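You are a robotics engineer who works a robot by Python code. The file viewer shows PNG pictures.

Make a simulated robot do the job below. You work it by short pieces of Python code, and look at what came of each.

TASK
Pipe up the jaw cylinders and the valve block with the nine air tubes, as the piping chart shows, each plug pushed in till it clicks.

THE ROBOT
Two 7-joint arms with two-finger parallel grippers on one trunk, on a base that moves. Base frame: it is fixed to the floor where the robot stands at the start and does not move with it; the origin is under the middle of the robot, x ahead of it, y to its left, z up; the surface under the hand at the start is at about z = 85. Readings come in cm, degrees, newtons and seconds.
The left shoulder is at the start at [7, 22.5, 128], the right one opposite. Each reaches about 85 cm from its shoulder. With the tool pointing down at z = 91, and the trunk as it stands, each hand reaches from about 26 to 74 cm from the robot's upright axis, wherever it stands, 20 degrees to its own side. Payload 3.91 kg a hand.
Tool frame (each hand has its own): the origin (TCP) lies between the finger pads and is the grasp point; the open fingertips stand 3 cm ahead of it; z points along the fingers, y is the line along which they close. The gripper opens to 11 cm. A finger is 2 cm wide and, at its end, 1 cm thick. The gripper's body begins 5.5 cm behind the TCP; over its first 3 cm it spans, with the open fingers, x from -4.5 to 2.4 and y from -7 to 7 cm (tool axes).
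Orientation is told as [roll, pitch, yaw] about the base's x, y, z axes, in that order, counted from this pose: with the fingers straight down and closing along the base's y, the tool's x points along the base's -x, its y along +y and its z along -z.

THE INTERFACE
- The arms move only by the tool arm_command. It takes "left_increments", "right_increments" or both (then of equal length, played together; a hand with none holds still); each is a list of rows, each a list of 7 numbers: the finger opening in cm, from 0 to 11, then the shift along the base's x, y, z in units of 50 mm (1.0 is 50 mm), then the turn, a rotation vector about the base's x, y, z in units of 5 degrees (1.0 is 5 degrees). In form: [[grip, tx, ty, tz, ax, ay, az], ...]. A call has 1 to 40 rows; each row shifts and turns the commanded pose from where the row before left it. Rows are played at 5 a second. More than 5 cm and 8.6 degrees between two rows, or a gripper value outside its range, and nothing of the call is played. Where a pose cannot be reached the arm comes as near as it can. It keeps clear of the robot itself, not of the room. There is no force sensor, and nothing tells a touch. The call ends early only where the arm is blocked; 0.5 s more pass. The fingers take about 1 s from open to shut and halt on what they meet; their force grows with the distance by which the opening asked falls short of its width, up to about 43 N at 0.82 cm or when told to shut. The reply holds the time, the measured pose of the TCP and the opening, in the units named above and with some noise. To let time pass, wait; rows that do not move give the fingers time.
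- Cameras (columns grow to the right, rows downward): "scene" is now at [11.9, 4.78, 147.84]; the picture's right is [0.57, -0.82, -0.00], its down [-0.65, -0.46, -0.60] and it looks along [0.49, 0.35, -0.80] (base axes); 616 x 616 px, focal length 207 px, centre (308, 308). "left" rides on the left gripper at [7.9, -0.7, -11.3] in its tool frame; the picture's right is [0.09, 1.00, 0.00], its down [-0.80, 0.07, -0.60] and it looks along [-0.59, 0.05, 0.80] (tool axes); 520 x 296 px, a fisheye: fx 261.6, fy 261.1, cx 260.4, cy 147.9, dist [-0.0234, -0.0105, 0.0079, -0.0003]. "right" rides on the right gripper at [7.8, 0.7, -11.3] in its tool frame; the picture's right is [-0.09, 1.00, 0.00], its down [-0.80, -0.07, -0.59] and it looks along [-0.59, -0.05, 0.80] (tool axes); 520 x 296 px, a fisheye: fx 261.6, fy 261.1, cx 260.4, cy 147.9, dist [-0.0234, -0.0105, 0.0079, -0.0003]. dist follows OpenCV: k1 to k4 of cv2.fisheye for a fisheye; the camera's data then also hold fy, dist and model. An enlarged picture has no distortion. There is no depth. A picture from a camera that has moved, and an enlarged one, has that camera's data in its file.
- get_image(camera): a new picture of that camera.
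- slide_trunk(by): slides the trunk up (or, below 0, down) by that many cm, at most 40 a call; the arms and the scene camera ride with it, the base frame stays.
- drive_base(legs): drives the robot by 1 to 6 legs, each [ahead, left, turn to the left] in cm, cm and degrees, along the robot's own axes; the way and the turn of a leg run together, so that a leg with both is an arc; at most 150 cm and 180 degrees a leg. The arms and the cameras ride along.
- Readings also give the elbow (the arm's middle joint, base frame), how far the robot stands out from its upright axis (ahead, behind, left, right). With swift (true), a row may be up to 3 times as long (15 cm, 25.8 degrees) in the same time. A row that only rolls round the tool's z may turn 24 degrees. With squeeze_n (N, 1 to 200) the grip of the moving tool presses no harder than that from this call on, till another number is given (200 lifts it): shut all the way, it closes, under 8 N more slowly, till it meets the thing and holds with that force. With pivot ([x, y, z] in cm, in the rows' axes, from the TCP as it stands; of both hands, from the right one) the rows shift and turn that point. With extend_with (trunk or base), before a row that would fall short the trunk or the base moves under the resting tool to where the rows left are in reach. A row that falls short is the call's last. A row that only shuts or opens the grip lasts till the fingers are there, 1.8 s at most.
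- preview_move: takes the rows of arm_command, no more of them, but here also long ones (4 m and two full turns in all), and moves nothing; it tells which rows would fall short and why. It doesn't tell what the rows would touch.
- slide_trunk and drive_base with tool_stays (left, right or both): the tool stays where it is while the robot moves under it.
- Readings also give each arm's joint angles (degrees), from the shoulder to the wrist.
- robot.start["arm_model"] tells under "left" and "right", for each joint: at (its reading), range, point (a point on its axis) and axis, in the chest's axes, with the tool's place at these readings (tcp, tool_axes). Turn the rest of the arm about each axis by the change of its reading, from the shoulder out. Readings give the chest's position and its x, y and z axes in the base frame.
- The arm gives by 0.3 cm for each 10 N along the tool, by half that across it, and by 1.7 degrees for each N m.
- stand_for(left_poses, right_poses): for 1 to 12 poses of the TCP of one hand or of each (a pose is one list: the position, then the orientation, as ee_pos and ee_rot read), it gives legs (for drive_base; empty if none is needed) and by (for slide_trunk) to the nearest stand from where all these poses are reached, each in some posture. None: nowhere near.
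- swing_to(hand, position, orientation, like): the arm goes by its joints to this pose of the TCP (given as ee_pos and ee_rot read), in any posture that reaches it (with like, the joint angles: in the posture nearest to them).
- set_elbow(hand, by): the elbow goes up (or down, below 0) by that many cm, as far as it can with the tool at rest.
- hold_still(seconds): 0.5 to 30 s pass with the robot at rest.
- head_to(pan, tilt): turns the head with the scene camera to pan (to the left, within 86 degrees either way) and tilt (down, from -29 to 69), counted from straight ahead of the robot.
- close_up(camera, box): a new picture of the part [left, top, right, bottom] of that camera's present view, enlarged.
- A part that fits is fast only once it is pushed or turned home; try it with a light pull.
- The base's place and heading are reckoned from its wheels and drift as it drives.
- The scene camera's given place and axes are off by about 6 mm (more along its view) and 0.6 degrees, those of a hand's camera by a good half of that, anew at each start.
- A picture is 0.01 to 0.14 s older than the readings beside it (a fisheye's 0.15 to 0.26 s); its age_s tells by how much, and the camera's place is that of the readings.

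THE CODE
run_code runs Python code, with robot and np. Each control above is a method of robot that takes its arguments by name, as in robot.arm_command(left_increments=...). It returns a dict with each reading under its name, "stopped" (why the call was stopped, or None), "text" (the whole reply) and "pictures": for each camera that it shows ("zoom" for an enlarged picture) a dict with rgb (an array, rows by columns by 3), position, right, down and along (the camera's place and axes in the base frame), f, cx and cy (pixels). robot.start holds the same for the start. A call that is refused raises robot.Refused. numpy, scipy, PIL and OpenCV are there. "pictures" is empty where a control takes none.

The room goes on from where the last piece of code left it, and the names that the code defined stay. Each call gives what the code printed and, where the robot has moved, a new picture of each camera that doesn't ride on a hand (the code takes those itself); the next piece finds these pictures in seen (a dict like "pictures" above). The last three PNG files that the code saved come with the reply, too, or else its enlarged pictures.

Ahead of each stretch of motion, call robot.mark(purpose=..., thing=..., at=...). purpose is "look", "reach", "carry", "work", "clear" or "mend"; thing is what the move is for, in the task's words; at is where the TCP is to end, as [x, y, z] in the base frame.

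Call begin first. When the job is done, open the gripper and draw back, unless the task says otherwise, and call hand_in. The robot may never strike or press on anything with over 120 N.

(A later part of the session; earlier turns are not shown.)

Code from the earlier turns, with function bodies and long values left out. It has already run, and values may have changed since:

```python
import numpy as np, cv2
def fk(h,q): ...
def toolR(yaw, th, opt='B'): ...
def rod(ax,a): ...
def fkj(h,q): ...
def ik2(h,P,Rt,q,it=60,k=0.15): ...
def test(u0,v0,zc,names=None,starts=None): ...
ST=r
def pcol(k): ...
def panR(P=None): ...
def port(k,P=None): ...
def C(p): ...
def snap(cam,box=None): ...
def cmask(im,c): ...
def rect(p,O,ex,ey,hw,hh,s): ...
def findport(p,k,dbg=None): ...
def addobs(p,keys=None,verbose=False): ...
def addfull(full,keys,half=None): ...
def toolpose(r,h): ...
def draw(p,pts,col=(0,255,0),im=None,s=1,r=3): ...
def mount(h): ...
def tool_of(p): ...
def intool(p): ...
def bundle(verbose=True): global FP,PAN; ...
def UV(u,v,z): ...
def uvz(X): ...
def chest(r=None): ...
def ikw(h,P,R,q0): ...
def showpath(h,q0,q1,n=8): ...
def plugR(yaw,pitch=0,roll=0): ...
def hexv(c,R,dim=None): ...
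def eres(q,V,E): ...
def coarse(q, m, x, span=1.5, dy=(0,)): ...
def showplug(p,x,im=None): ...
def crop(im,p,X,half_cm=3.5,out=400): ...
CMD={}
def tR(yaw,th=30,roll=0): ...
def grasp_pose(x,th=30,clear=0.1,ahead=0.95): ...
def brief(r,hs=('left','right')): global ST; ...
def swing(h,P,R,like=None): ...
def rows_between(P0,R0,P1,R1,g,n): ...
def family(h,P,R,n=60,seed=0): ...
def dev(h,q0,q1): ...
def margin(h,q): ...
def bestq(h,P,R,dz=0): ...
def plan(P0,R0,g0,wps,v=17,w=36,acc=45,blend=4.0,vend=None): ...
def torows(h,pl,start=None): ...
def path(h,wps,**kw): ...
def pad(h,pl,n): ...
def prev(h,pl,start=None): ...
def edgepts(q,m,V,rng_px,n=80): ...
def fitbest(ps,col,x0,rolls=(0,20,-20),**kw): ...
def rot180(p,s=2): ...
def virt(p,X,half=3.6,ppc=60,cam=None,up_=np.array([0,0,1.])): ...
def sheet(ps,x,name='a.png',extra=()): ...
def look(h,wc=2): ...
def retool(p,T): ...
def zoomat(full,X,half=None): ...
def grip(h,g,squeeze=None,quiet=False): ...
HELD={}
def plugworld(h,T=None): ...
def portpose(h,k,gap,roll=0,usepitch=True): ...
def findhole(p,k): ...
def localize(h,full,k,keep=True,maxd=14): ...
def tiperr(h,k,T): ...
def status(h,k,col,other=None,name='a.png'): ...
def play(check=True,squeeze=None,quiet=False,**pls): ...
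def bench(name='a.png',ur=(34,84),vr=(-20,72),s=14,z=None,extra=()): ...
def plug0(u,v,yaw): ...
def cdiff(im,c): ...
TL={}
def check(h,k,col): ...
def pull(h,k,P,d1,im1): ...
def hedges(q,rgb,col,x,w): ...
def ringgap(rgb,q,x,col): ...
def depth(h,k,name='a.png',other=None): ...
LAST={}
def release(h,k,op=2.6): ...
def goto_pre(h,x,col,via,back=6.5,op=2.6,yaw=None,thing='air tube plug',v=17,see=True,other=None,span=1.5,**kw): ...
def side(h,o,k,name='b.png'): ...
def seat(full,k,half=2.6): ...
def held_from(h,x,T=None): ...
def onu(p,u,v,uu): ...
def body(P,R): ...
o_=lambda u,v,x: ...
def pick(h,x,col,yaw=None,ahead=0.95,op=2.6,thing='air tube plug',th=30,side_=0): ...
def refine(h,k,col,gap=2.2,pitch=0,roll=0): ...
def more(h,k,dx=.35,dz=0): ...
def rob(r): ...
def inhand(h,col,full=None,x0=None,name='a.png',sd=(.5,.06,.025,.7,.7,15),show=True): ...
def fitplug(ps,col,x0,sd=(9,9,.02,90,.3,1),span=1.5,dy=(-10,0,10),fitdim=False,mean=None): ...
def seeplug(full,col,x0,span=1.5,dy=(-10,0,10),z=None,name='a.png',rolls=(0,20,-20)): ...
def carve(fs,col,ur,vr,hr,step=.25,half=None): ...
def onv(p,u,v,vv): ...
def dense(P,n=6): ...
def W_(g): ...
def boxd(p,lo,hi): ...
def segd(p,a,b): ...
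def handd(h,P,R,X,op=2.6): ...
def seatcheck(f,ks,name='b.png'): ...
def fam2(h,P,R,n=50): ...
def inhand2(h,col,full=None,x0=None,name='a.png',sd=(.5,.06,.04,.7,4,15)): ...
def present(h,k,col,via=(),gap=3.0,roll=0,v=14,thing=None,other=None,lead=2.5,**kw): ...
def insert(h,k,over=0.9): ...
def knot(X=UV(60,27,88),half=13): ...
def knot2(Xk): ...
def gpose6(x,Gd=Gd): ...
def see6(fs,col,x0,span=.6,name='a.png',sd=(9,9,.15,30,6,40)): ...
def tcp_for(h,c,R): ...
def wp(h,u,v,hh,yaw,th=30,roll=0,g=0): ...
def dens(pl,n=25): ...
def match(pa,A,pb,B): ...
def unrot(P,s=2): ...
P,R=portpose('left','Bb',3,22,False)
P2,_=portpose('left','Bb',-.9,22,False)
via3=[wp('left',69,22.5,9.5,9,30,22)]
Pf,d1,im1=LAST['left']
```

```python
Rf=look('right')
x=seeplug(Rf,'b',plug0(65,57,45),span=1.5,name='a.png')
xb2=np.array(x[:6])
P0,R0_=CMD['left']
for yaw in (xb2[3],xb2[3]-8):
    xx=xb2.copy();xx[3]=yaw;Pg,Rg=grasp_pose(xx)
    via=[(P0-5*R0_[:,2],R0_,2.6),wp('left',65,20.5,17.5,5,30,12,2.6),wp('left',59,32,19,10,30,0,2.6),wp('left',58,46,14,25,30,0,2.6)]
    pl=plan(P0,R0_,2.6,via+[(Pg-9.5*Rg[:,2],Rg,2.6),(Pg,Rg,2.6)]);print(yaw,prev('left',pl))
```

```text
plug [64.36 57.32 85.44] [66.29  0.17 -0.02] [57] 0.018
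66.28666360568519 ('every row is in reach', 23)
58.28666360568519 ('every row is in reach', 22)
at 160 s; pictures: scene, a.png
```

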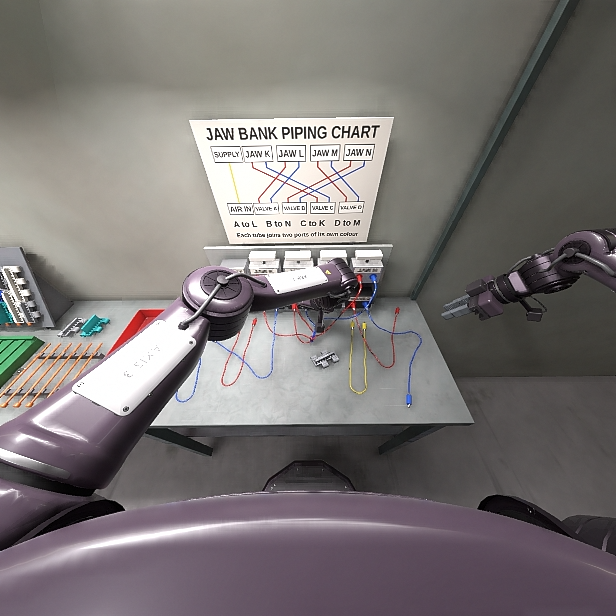

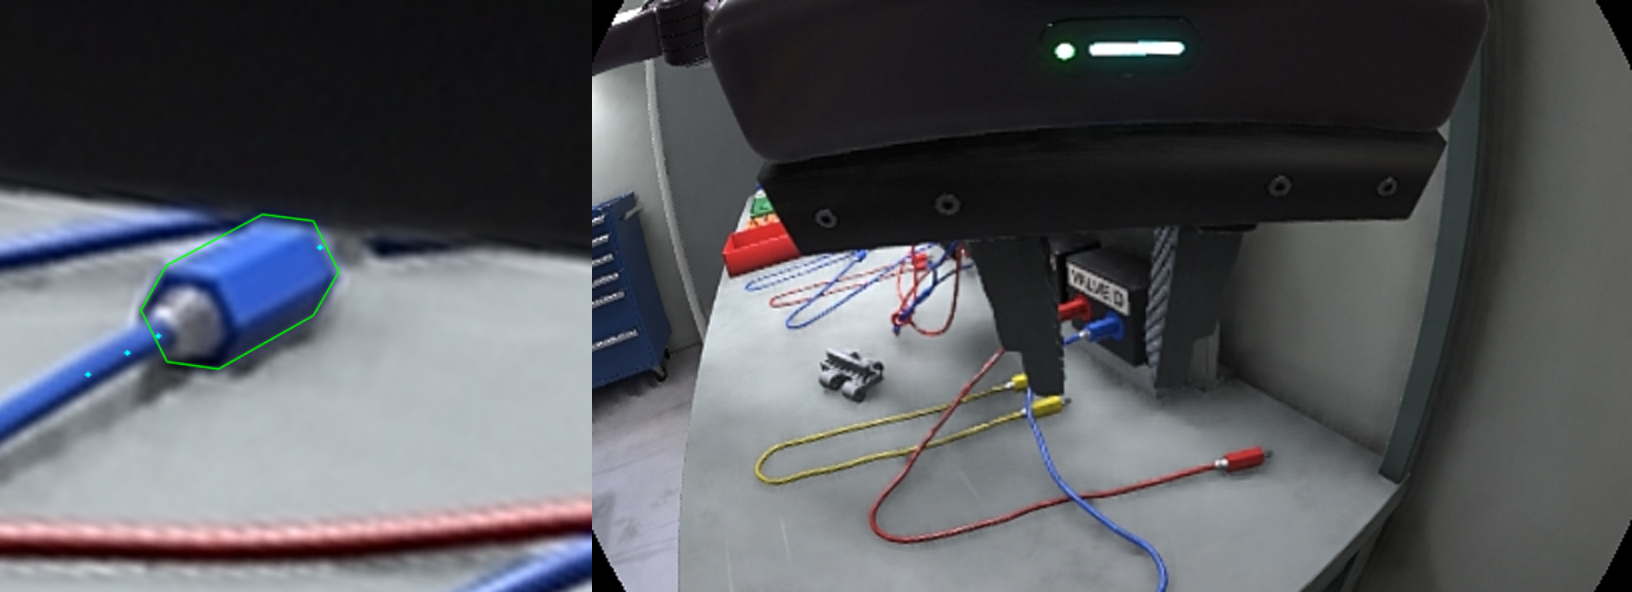

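```python
for yaw in (66,56):
    xx=xb2.copy();xx[3]=yaw;Pg,Rg=grasp_pose(xx);print(yaw);fam2('left',Pg,Rg)
print(ST['left_joint angles'])
```

```text
66
   [ 19.  14. -23.  82.  77. -81.  -1.] elbow z 101
   [ 22. -12.   6.  82.  79. -53. -30.] elbow z 102
   [ 14.  24. -24.  91.  37. -87.  41.] elbow z 102
   [ 12.  26. -18.  93.   0. -88.  72.] elbow z 102
   [ 21.  28. -14.  86. -62. -85. 128.] elbow z 104
   [ 26. -23.  21.  83.  74. -41. -39.] elbow z 104
   [ 30.  33. -26.  82. -80. -78. 152.] elbow z 107
   [ 45.  42. -52.  81. -82. -62. 169.] elbow z 113
   [  79.   44. -105.   84.  -70.  -35. -172.] elbow z 123
   [  91.   39. -124.   86.  -64.  -26. -165.] elbow z 127
56
   [ 14.   6. -11.  88.  69. -73. -13.] elbow z 100
   [ 15.  -3.  -3.  87.  72. -65. -26.] elbow z 100
   [  8.  24. -13.  96.   5. -83.  56.] elbow z 101
   [  8.  25. -12.  96.  -3. -83.  63.] elbow z 101
   [ 12.  28. -11.  94. -37. -82.  95.] elbow z 103
   [ 22. -23.  21.  88.  68. -46. -46.] elbow z 103
   [ 22.  36. -22.  89. -67. -74. 130.] elbow z 106
   [ 50.  50. -65.  88. -71. -53. 160.] elbow z 116
   [ 61.  51. -80.  88. -69. -47. 166.] elbow z 119
   [ 73.  50. -96.  89. -66. -40. 172.] elbow z 122
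   [  99.   38. -138.   92.  -53.  -23. -170.] elbow z 131
[85.6, -14.7, -116.2, 42.9, -71.1, -22.1, 145.4]
at 160 s; pictures: none, as the robot has not moved
```

```python
w=release('left','Bb')
via=[w,wp('left',65,20.5,17.5,5,30,12,2.6),wp('left',59,32,19,10,30,0,2.6),wp('left',58,45,14,30,30,0,2.6)]
x=goto_pre('left',xb2,'b',via,yaw=58,thing='second plug of the blue air tube from valve A')
S=bench('b.png')
```

```text
t 167.5 stopped None chest z 127.97
  left [61.11 53.81 93.57] [0.2, -30.0, 58.0] open 2.59 err [-0.02  0.08 -0.09] [0.1 0.1 0.1] q [  8  27 -16 107   7 -95  59] elb [ 21.  59. 101.]
plug [64.52 56.74 85.44] [65.05  0.14 -0.71] [65] 0.004
at 168 s; pictures: scene, a.png, b.png
```

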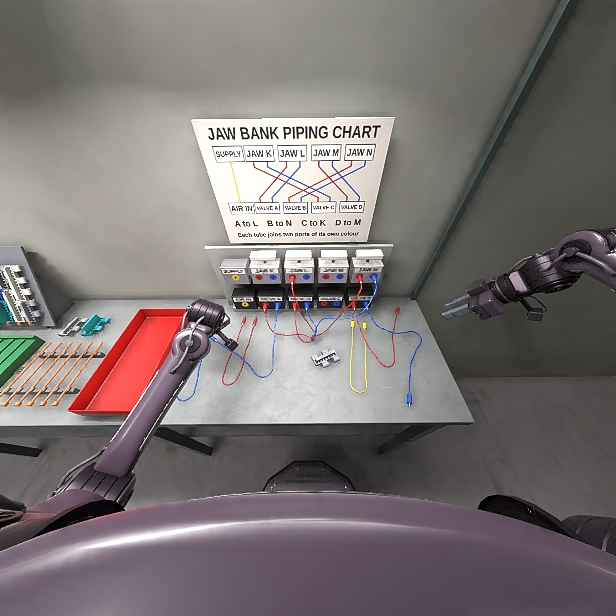

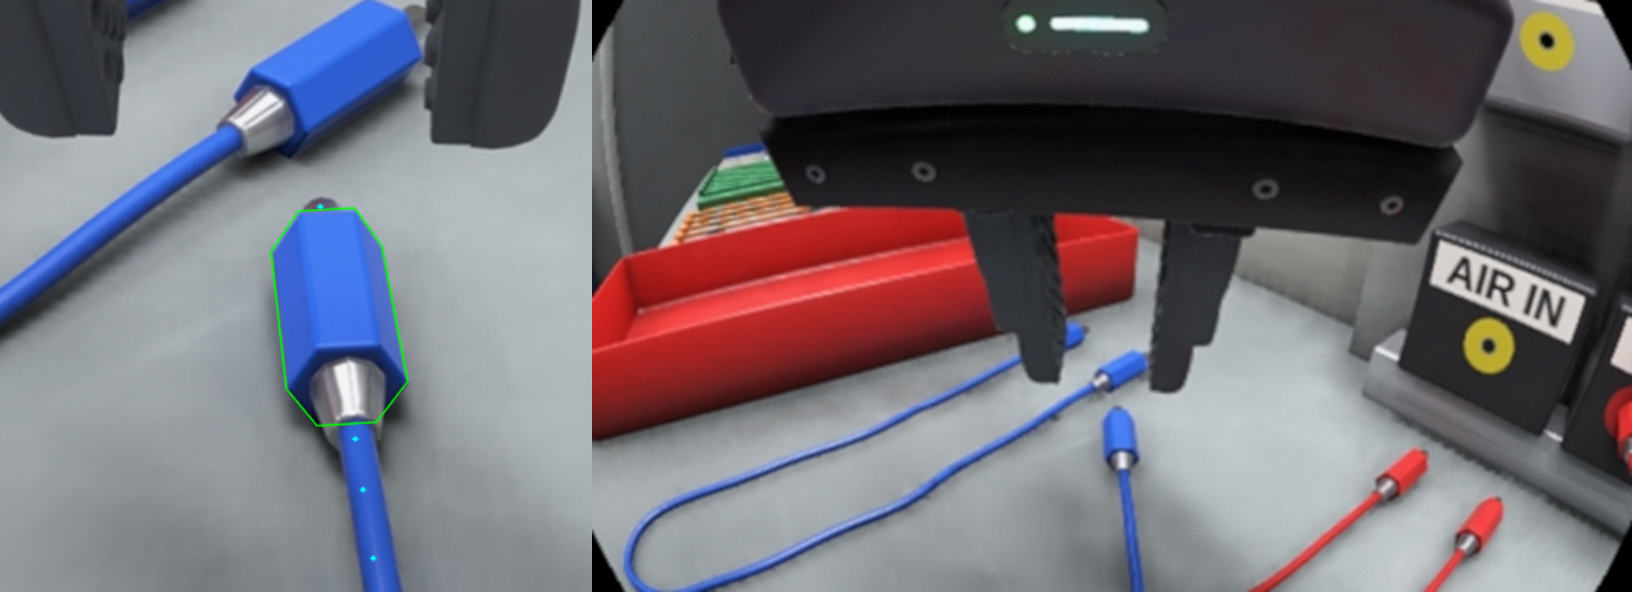

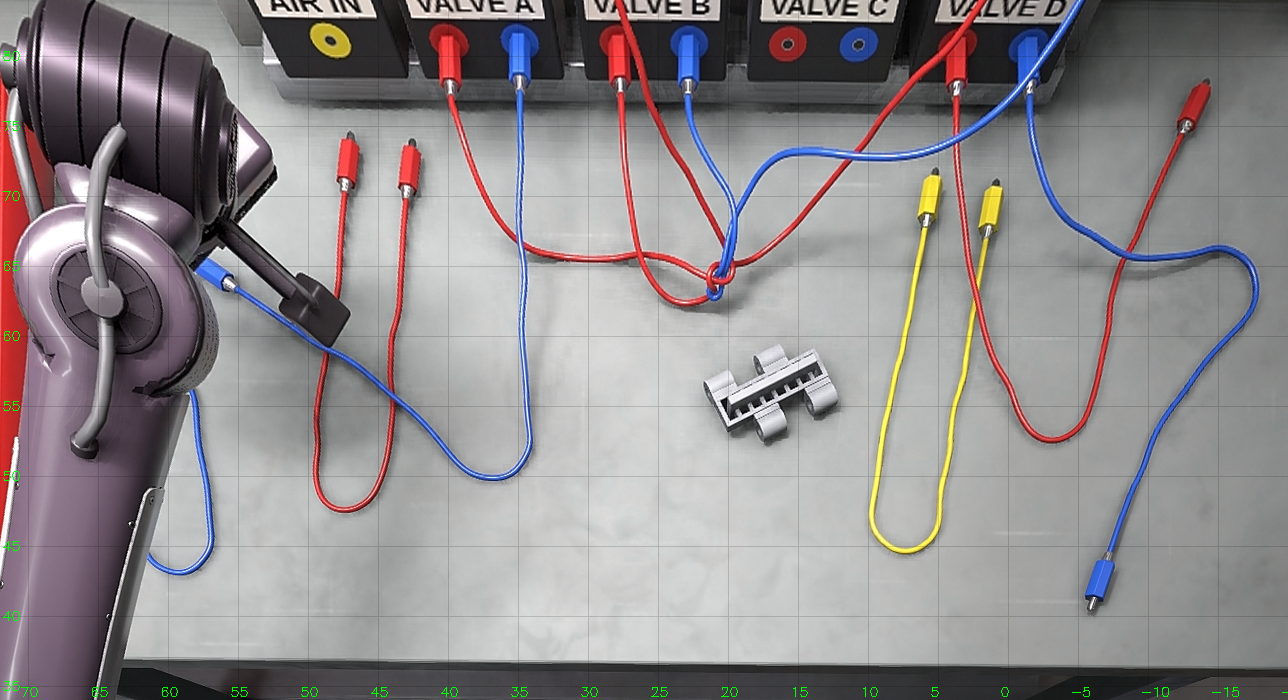

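```python
xh=pick('left',x,'b',yaw=63,thing='second plug of the blue air tube from valve A')
via=[wp('left',62,54,8,58),wp('left',58,42,20,35),wp('left',62,27,24,12)]
for roll in (0,-10):
    P,R=portpose('left','Lb',3,roll,False);P2,_=portpose('left','Lb',-.9,roll,False)
    print(prev('left',path('left',via+[(P-2.5*panR()[:,0],R,0),(P,R,0),(P2,R,0)],v=14)));fam2('left',P2,R)
```

```text
at grasp [ 0.11 -0.03  0.13] [ 12.  26. -20.  94.   9. -88.  63.]
plug [64.51 56.75 85.44] [65.1   0.37  1.34] [68] 0.007
before closing [-0.05  0.1  -0.17] [1.7  0.24 1.25]
t 169.8 stopped None chest z 127.97
  left [63.67 55.45 88.15] [0.3, -30.0, 63.3] open 1.24 err [ 0.1  -0.03  0.12] [0.1 0.2 0.4] q [ 12  26 -20  94   9 -88  63] elb [ 23.  58. 102.]
in hand [ 0.02  0.01 -0.17] [-0.1  0.5  0.1] 37 of 38
('left hand would fall short: row 11 (row 11: joint 6 at its end (1 is at the shoulder); short by 0.5 cm and 1.0 degrees; another posture of the arm reaches the last pose; with extend_with the robot looks for a place from which the rows are in reach)', 22)
   [ 44.  -8. -22.  77. -33. -93.  56.] elbow z 108
   [ 45.  -9. -36.  76.  38. -93.  -1.] elbow z 108
   [ 51. -21. -29.  61.  84. -83. -49.] elbow z 112
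   [ 54.  -8. -19.  65. -76. -89.  97.] elbow z 112
   [ 94.   8. -92.  66. -73. -21. 145.] elbow z 130
   [ 102.    7. -105.   68.  -67.  -10.  152.] elbow z 134
   [ 112.    2. -123.   72.  -56.    2.  162.] elbow z 138
('left hand would fall short: row 11 (row 11: joint 6 at its end (1 is at the shoulder); short by 0.5 cm and 1.0 degrees; another posture of the arm reaches the last pose; with extend_with the robot looks for a place from which the rows are in reach)', 22)
   [ 38. -13. -24.  81.  29. -90.   1.] elbow z 106
   [ 41. -11. -12.  79. -44. -89.  62.] elbow z 107
   [ 49.  -7. -13.  71. -73. -84.  92.] elbow z 110
   [ 96.  16. -97.  74. -63. -14. 150.] elbow z 131
   [ 112.   10. -122.   78.  -47.    2.  165.] elbow z 138
at 170 s; pictures: scene, c.png
```

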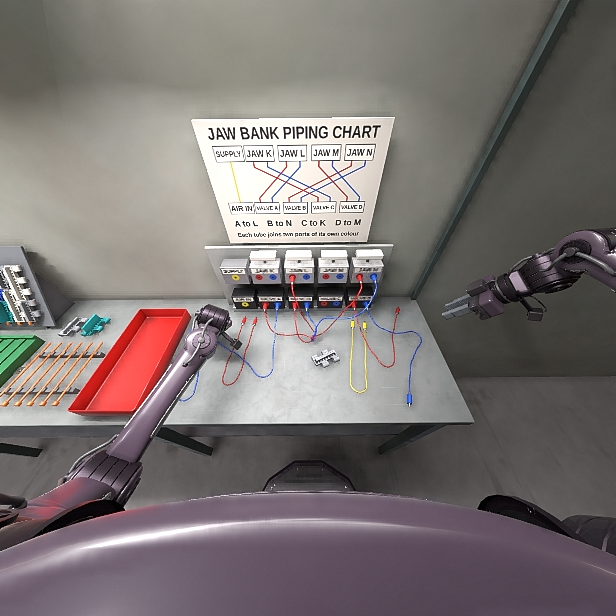

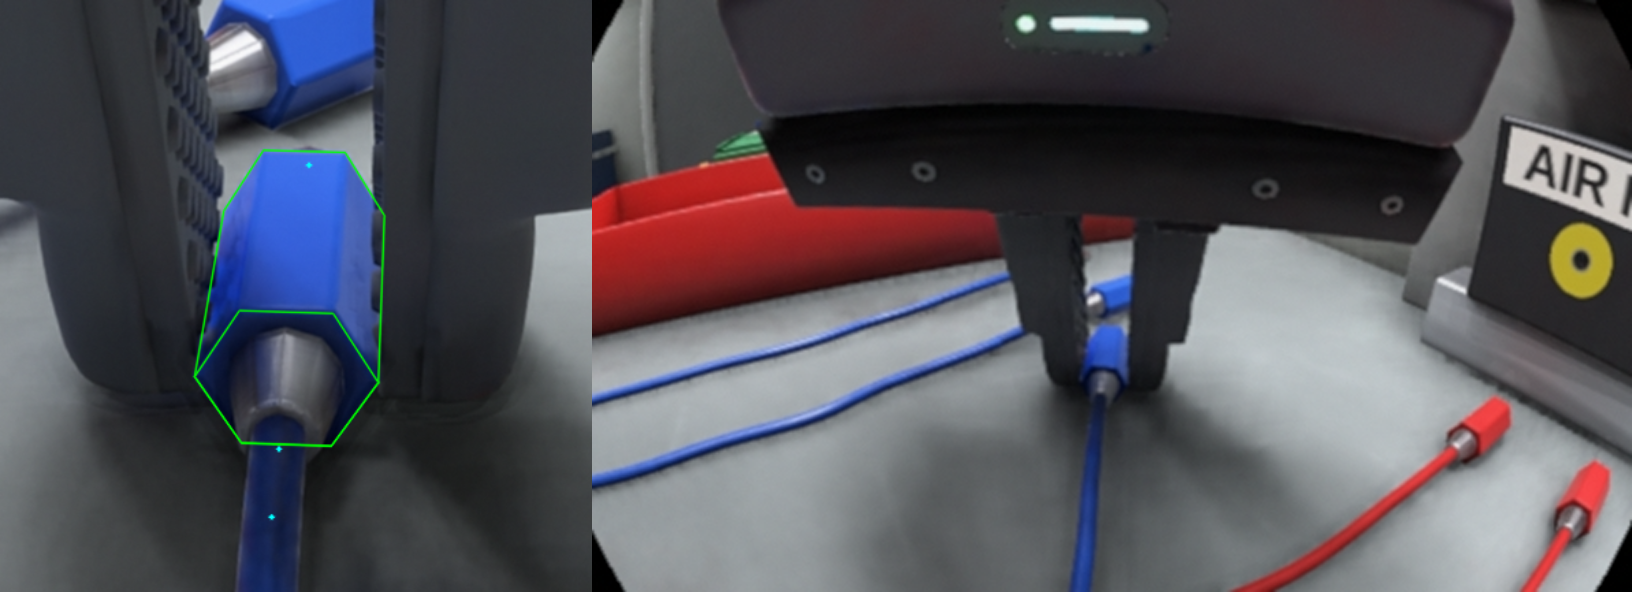

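```python
via=[wp('left',63,54,8,55,33),wp('left',63,42,18,28,42),wp('left',64.5,28,22.5,12,38)]
P,R=portpose('left','Lb',3,0,False);P2,_=portpose('left','Lb',-.9,0,False)
t,n=prev('left',path('left',via+[(P-2.5*panR()[:,0],R,0),(P,R,0),(P2,R,0)],v=14));print(t)
if t.startswith('every'):xn=present('left','Lb','b',via=via,v=15,thing='blue air tube plug to jaw L')
```

```text
every row is in reach
t 173.9 stopped None chest z 127.96
  left [ 69.66  23.03 106.81] [-0.2, -30.4, 9.6] open 1.24 err [-0.02  0.24  0.15] [-0.1 -0.3 -0. ] q [ 37  -5 -30  90  -6 -98  37] elb [ 35.  42. 105.]
in hand [-0.02  0.02 -0.17] [-0.   0.8 -2. ] 32 of 37
ports ['Br', 'Bb', 'Kb', 'Lb', 'Mr', 'Mb'] shift [-0.05  0.09  0.05] [ 0.16 -0.04  0.08] res 0.6
tip-port [-2.05  0.22  0.13] angles [0.02 0.82]
at 174 s; pictures: scene, a.png
```

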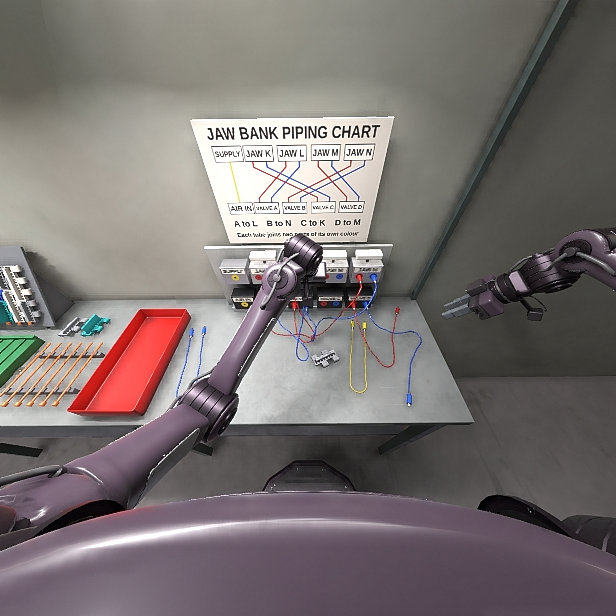

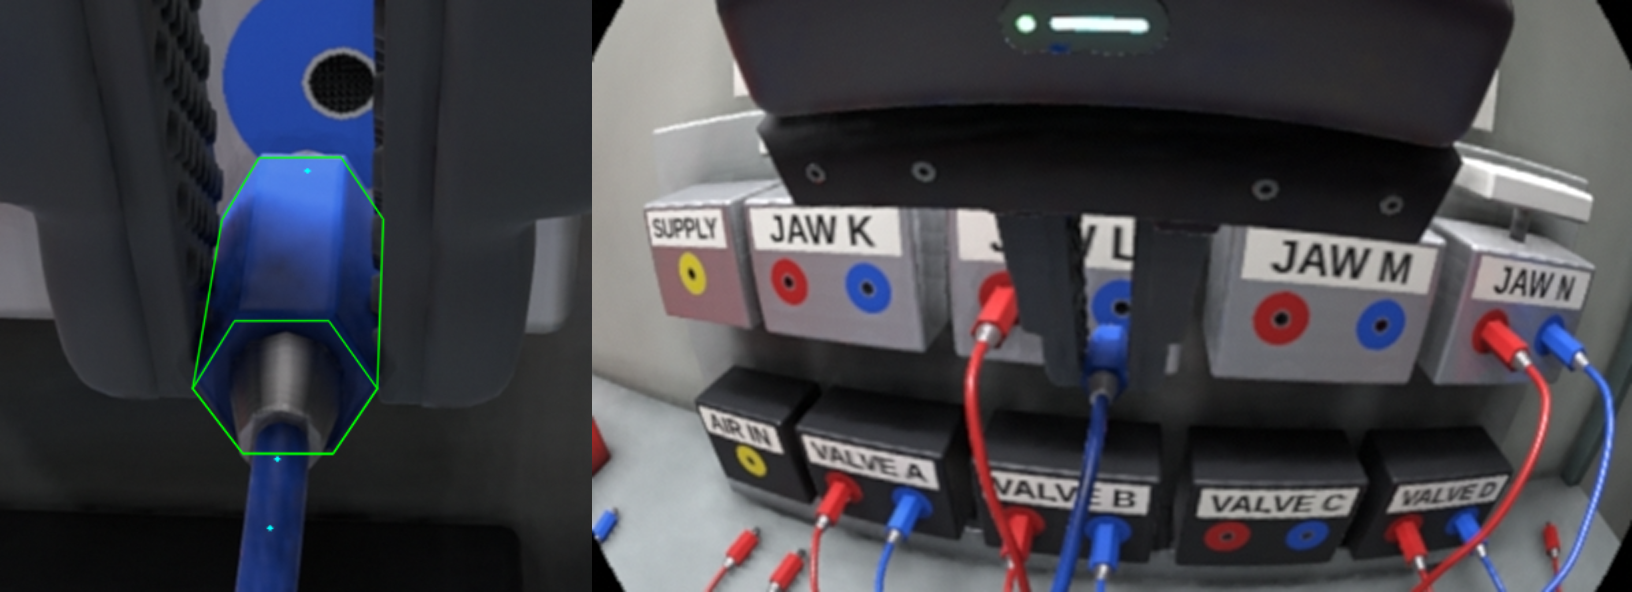

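```python
x2=inhand2('left','b',x0=HELD['left'],name=None)
if abs(x2[4])<2.5: ok=insert('left','Lb')
```

```text
in hand (free pitch) [ 0.    0.02 -0.17] [ 0.  0. -2.] 45 of 50
ports ['Br', 'Kb', 'Lr', 'Mr', 'Mb'] shift [-0.13  0.03  0.  ] [-0.01 -0.01  0.03] res 0.4
tip-port [ 1.23  0.01 -0.11] angles [-0.05  0.07] give [ 0.78 -0.22 -0.03] ring gap px, slip px (np.float64(47.1), np.float64(-0.4))
ports ['Br', 'Kb', 'Lr', 'Mr', 'Mb'] shift [-0.09  0.07  0.01] [-0.02  0.02  0.05] res 0.3
tip-port [ 1.22  0.   -0.1 ] angles [0.27 1.06] give [-0.22 -0.2   0.03] ring gap px, slip px (np.float64(48.0), np.float64(-1.2))
HOLDS
at 177 s; pictures: scene, a.png
```

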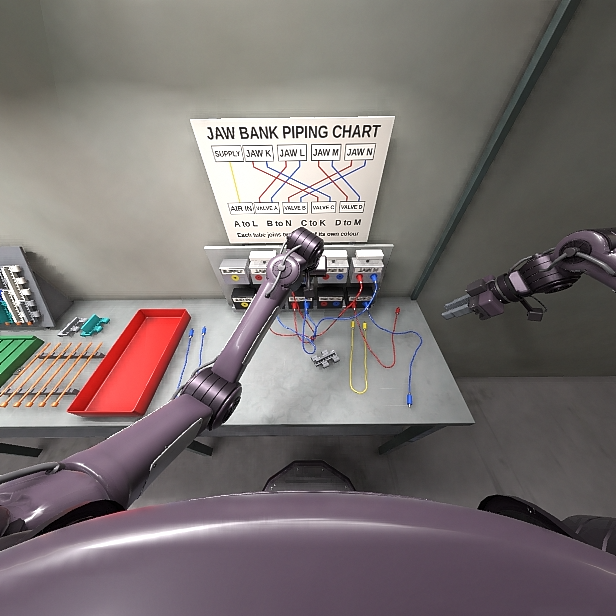

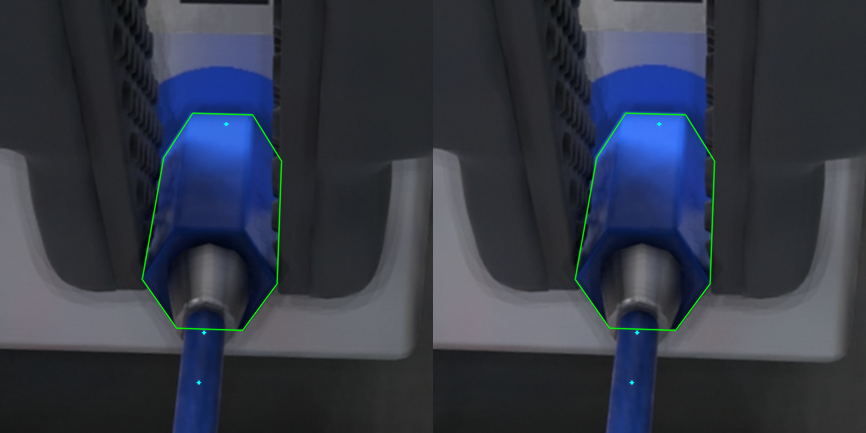

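```python
x=plug0(71.8,42.8,5)
P0,R0_=CMD['left'];Pg,Rg=grasp_pose(x)
via=[(P0-5*R0_[:,2],R0_,2.6),wp('left',66.5,31,23,9,36,0,2.6),wp('left',65.5,41,16,7,32,0,2.6)]
t,n=prev('left',plan(P0,R0_,2.6,via+[(Pg-9.5*Rg[:,2],Rg,2.6),(Pg,Rg,2.6)]));print(t)
if t.startswith('every'):
    w=release('left','Lb')
    x=goto_pre('left',x,'r',via,thing='plug of the red air tube for C to K')
    S=bench('b.png')
```

```text
every row is in reach
t 181.3 stopped None chest z 127.96
  left [66.85 43.42 93.23] [0.0, -29.9, 4.9] open 2.64 err [-0.14  0.2  -0.43] [-0.   0.1 -0.1] q [ 10   0   2 101 -16 -81  10] elb [23. 46. 99.]
plug [72.03 42.55 85.44] [3.75 0.3  0.75] [67] 0.004
at 181 s; pictures: scene, a.png, b.png
```

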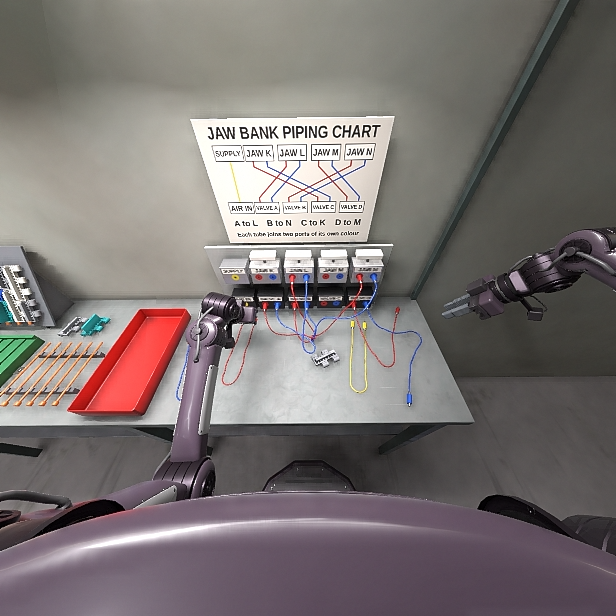

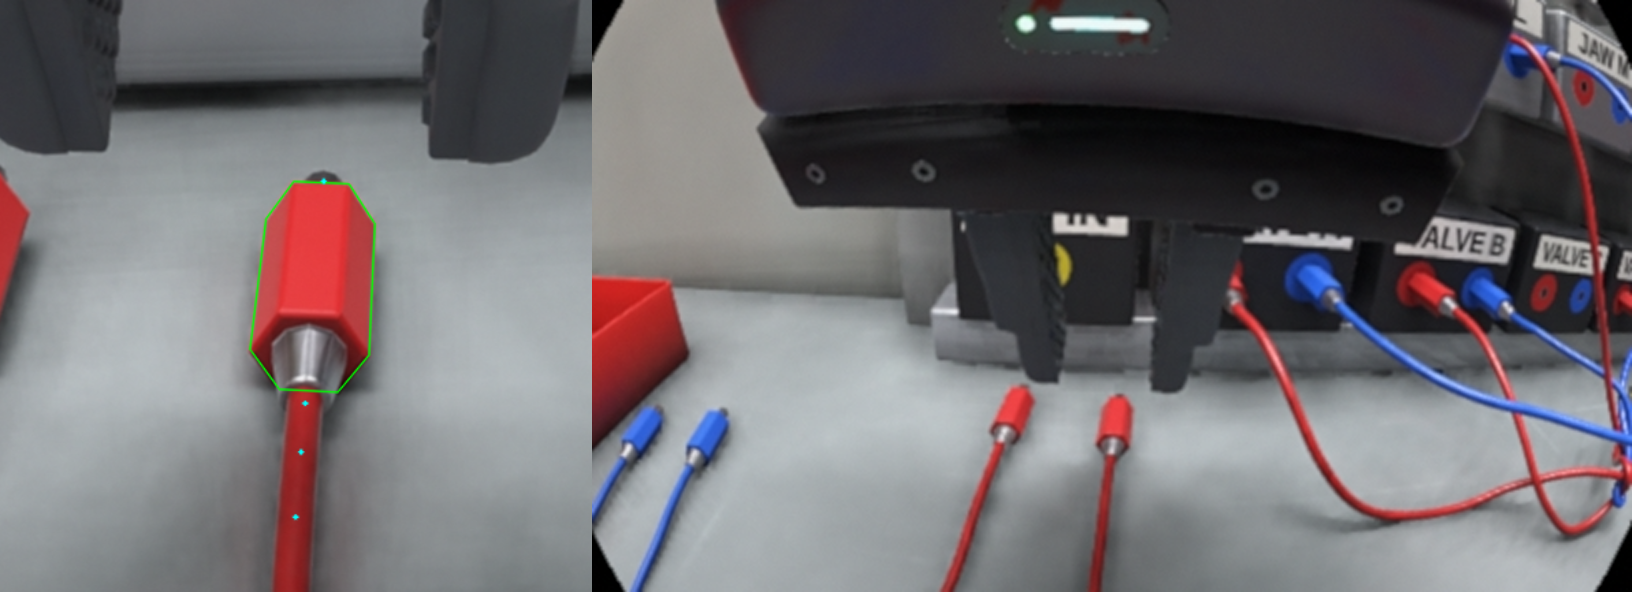

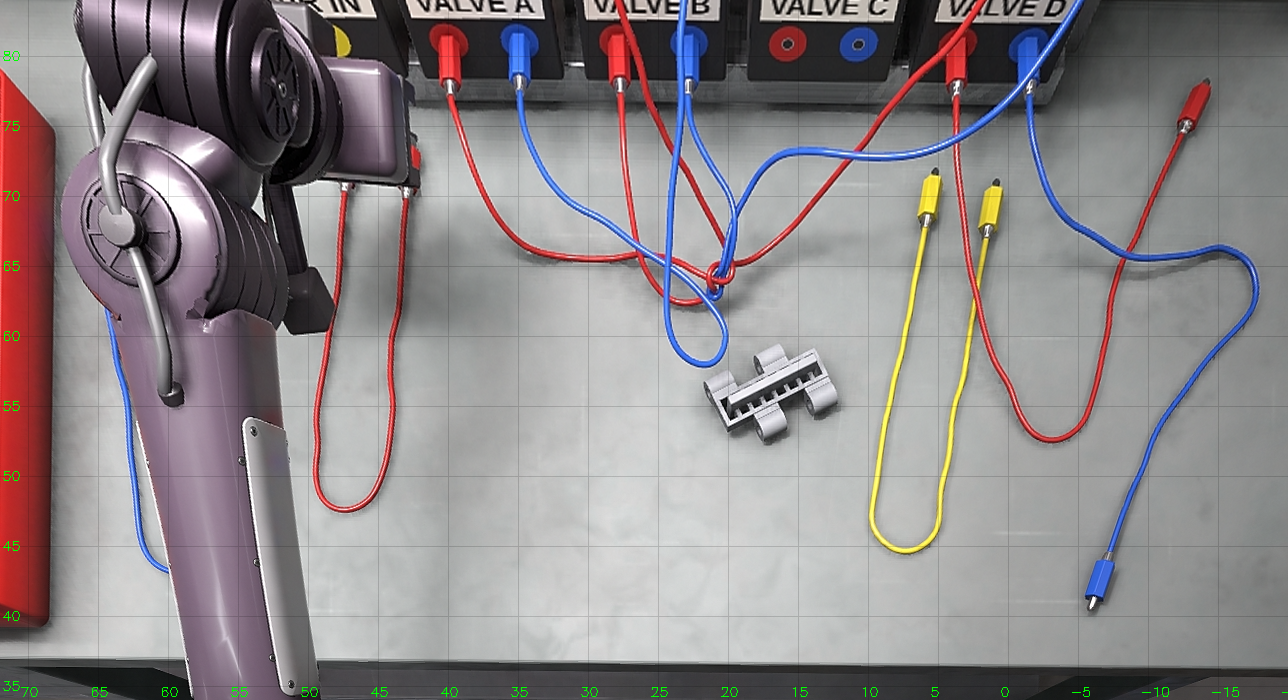

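```python
xh=pick('left',x,'r',thing='plug of the red air tube for C to K')
via=[wp('left',68.5,42.3,6,5),wp('left',67.5,40,15.5,8)]
xn=present('left','Kr','r',via=via,v=14,lead=2,thing='red air tube plug to jaw K')
```

```text
at grasp [0.02 0.02 0.07] [ 15.   2.  -2.  87. -14. -71.  11.]
plug [71.86 42.69 85.44] [ 3.66  0.4  -1.52] [66] 0.007
before closing [-0.2   0.08 -0.11] [-0.5   0.53 -1.57]
t 183.5 stopped None chest z 127.96
  left [70.3  42.74 88.22] [0.1, -29.8, 3.6] open 1.23 err [-0.15  0.02  0.19] [ 0.1  0.2 -0.1] q [ 15   2  -2  87 -14 -71  10] elb [25. 47. 99.]
in hand [-0.21  0.01 -0.11] [-0.2  1.2  0.8] 36 of 40
t 186.3 stopped None chest z 128.02
  left [ 69.93  38.04 106.4 ] [-0.2, -30.1, 9.6] open 1.23 err [-0.1  -0.34 -0.2 ] [-0.2 -0.  -0. ] q [ 28  -4  -5 101 -22 -99  26] elb [ 32.  44. 102.]
in hand [-0.24  0.01 -0.11] [-0.3  1.4  0.1] 40 of 40
ports ['Ar', 'Ab', 'SUP', 'Kr', 'Kb', 'Lr'] shift [-0.08 -0.1  -0.09] [-0.02 -0.01  0.02] res 0.6
tip-port [-2.11 -0.29 -0.16] angles [-0.2   1.24]
at 187 s; pictures: scene, c.png, a.png
```

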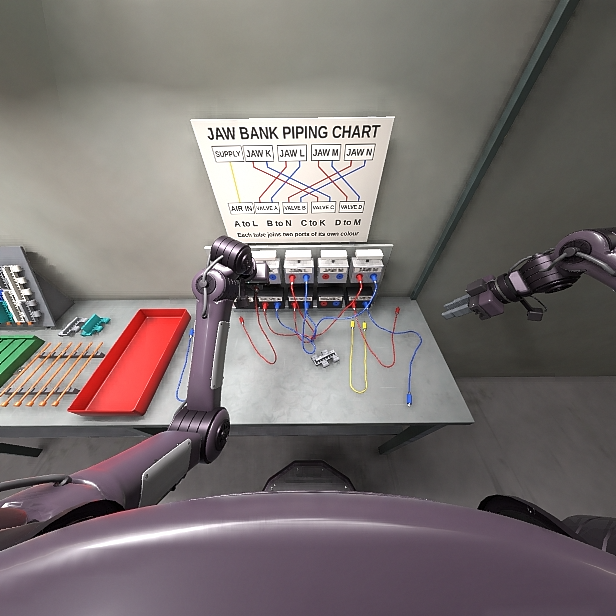

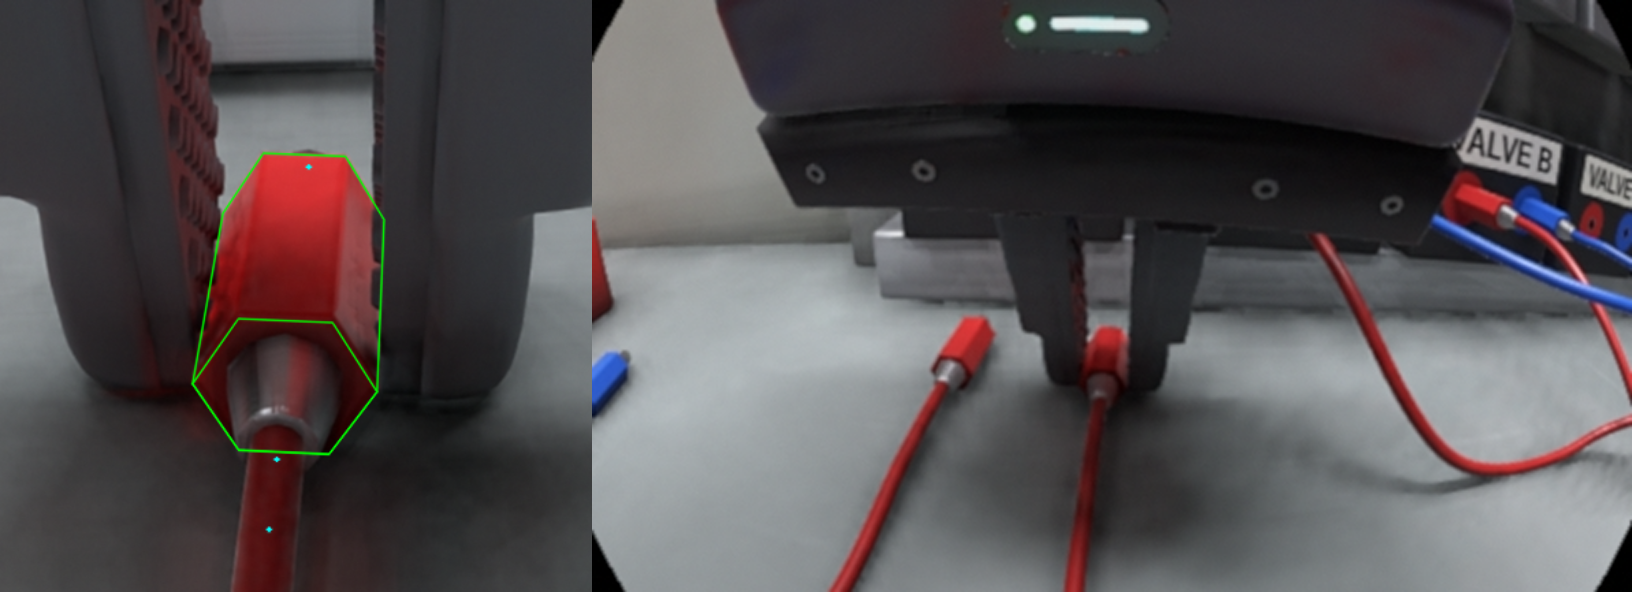

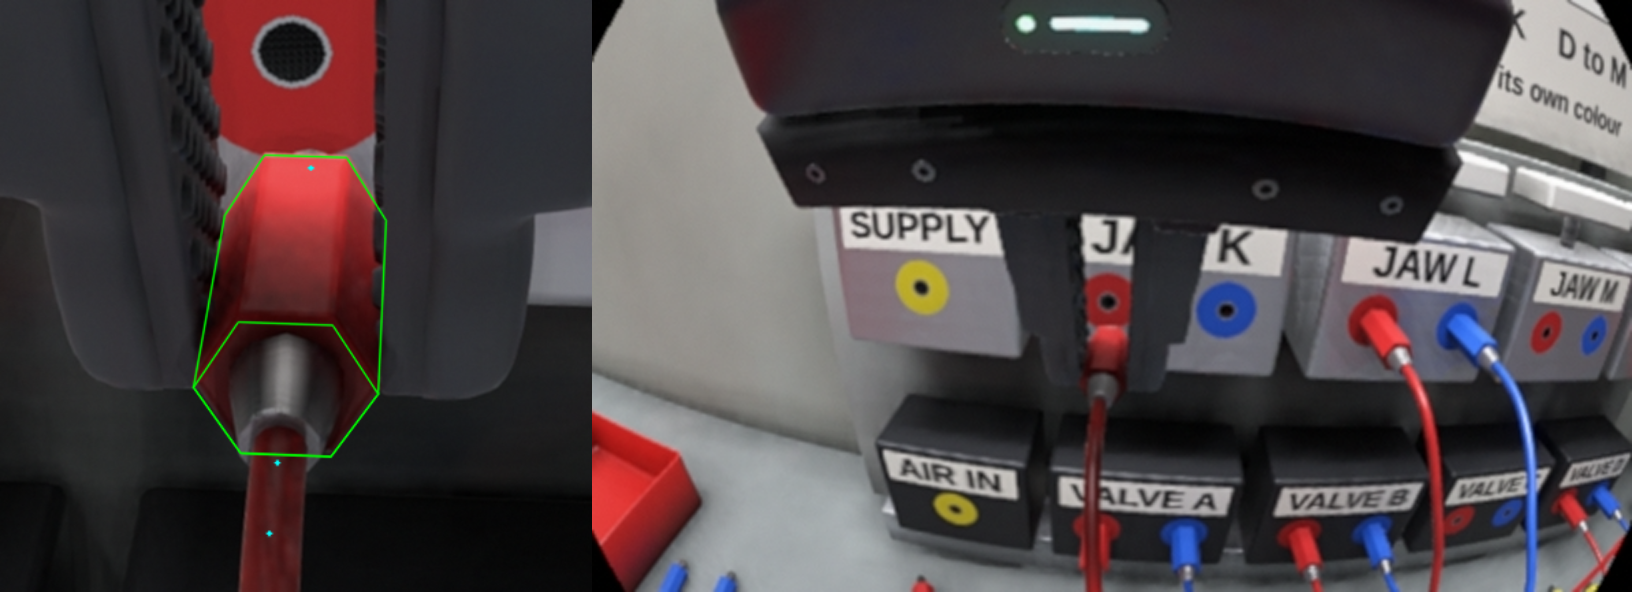

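```python
def closer(h,k,col,gap=1.8):
    d,a=tiperr(h,k,TL[h]);P0,R0_=CMD[h];P=P0-panR()@d-(gap-1)*panR()[:,0]
    play(quiet=True,**{h:path(h,[(P,R0_,0)],v=4)});check(h,k,col);return tiperr(h,k,TL[h])[0]
d=closer('left','Kr','r')
if np.abs(d[1:]).max()<.2: ok=insert('left','Kr')
```

```text
in hand [-0.23  0.01 -0.11] [-0.4  1.5 -0.2] 37 of 39
ports ['Ar', 'Ab', 'SUP', 'Kr', 'Kb', 'Lr'] shift [-0.03 -0.04 -0.08] [-0.06  0.04  0.07] res 0.7
tip-port [-0.7   0.23  0.04] angles [-0.13  1.21]
at 188 s; pictures: scene, a.png
```

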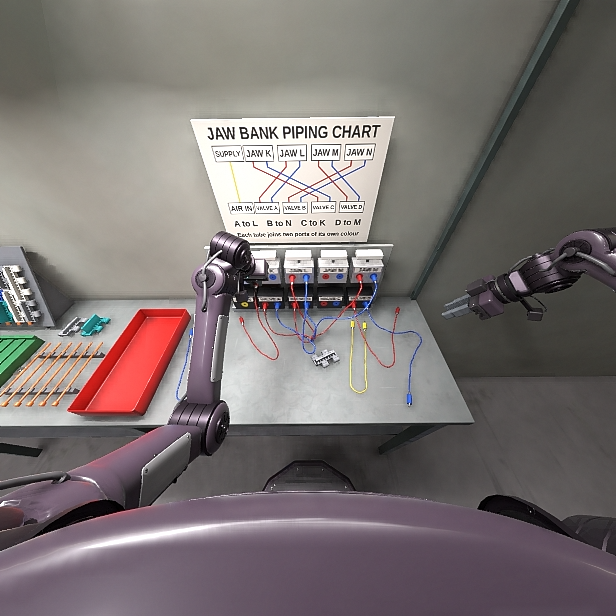

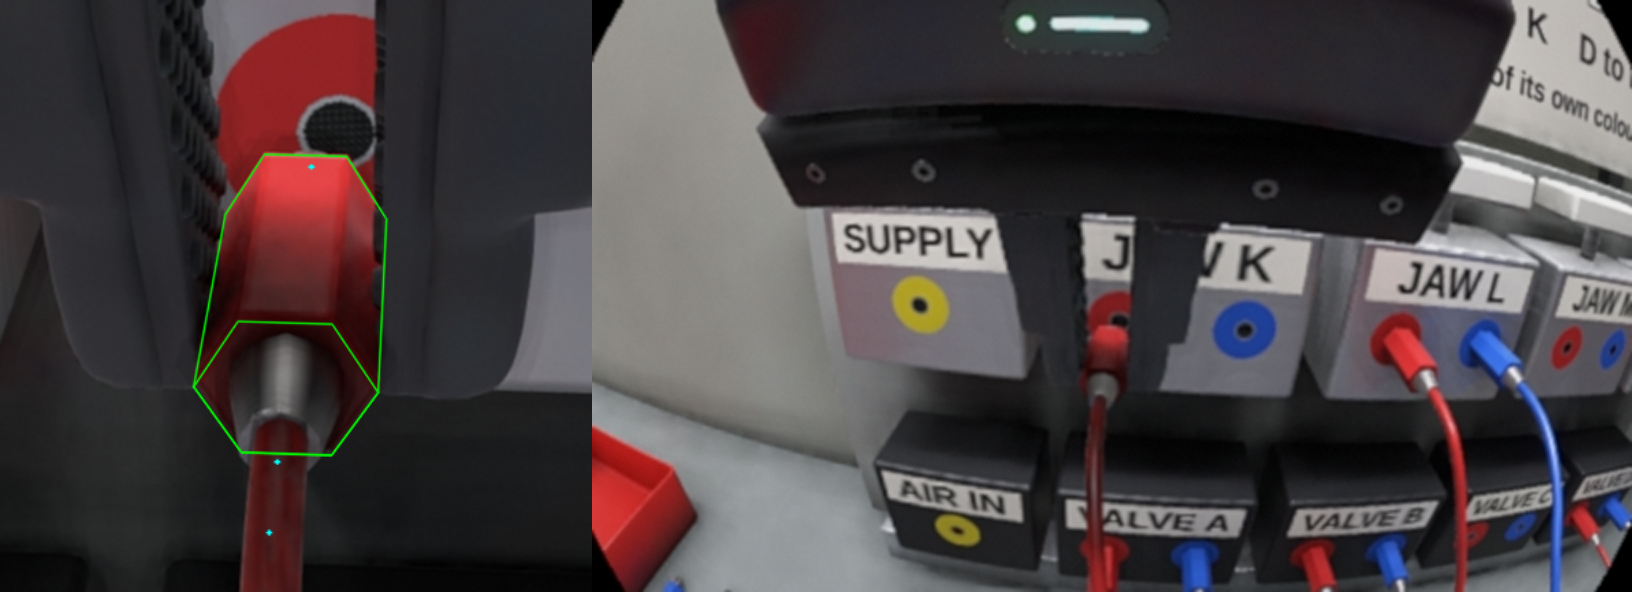

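```python
ok=insert('left','Kr')
S=bench('b.png')
```

```text
ports ['SUP', 'Kb', 'Lr'] shift [-0.13  0.02 -0.03] [-0.02  0.01  0.02] res 0.3
tip-port [ 1.2   0.02 -0.05] angles [-0.27  0.09] give [0.74 0.01 0.14] ring gap px, slip px (np.float64(45.3), np.float64(2.5))
ports ['SUP', 'Kb', 'Lr'] shift [-0.03 -0.02  0.02] [ 0.01  0.   -0.01] res 0.2
tip-port [ 1.19  0.02 -0.04] angles [-0.24  1.29] give [-0.28  0.01  0.2 ] ring gap px, slip px (np.float64(46.4), np.float64(2.1))
HOLDS
at 190 s; pictures: scene, a.png, b.png
```

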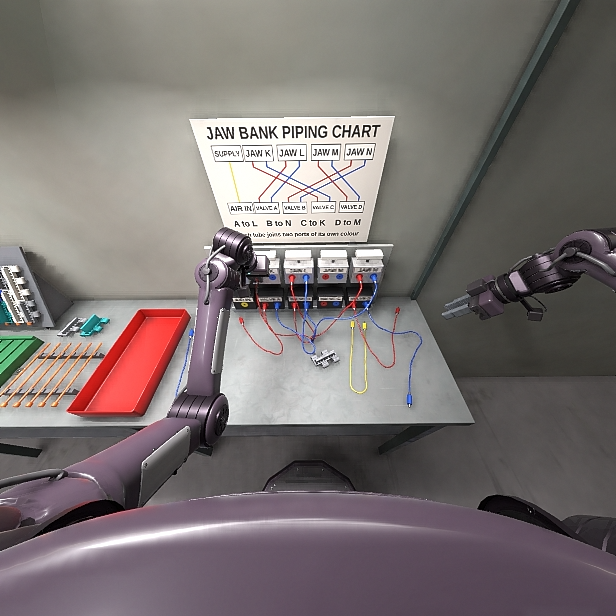

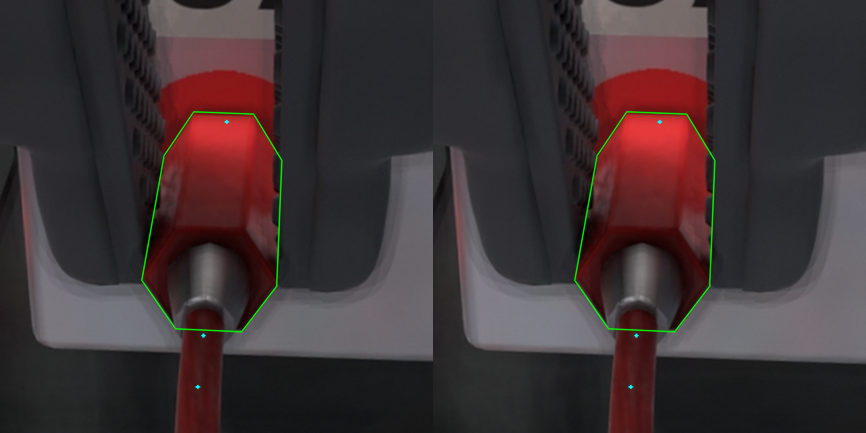

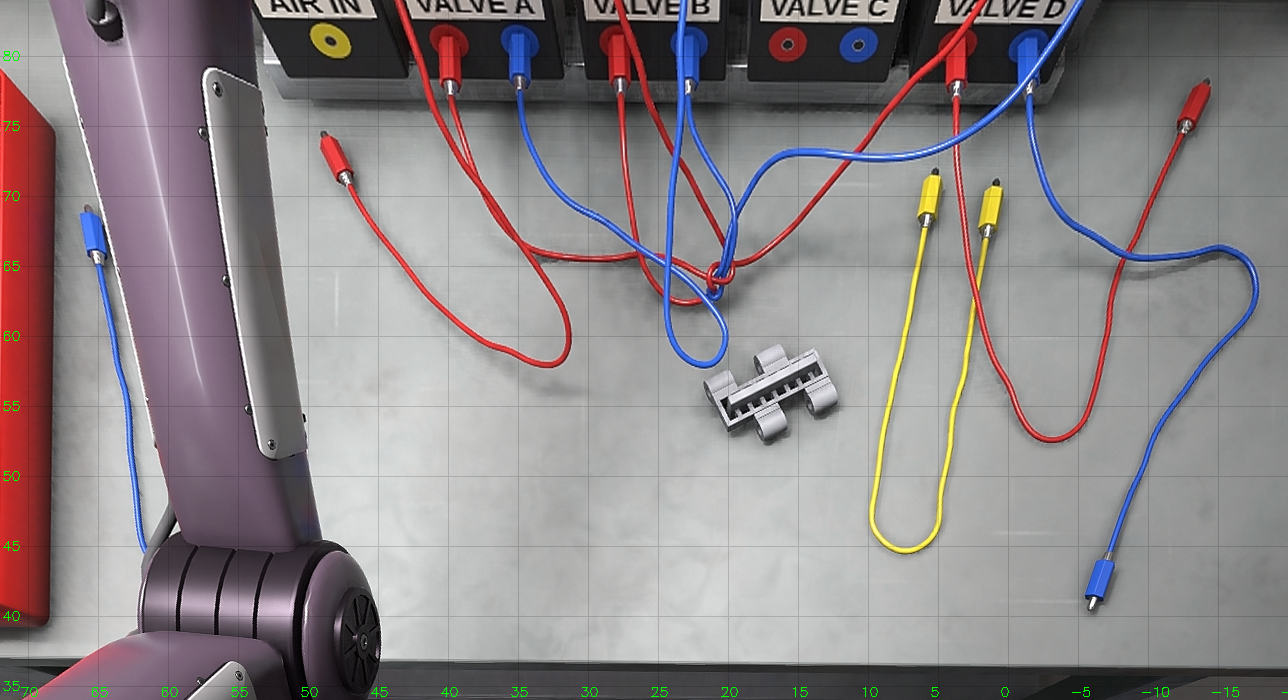

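```python
x=seeplug(S,'r',plug0(72.7,48,40),name=None)
P0,R0_=CMD['left'];xx=np.array(x[:6]);xx[3]=x[3]-5;Pg,Rg=grasp_pose(xx)
via=[(P0-4.5*R0_[:,2],R0_,2.6),wp('left',68,45,20,20,32,0,2.6)]
t,n=prev('left',plan(P0,R0_,2.6,via+[(Pg-9.5*Rg[:,2],Rg,2.6),(Pg,Rg,2.6)]));print(t)
if t.startswith('every'):
    w=release('left','Kr')
    x=goto_pre('left',x,'r',via,yaw=xx[3],thing='second plug of the red air tube from jaw K')
```

```text
plug [72.46 47.91 85.44] [36.75 -0.02 -2.41] [66] 0.006
every row is in reach
t 194.3 stopped None chest z 128.13
  left [67.95 46.15 93.67] [-0.2, -29.8, 32.0] open 2.64 err [-0.02  0.03  0.01] [-0.3  0.1  0.1] q [ 18  16 -12  96 -28 -85  62] elb [ 26.  54. 101.]
plug [72.58 47.91 85.44] [36.48  0.16  0.36] [66] 0.003
at 194 s; pictures: scene, a.png
```

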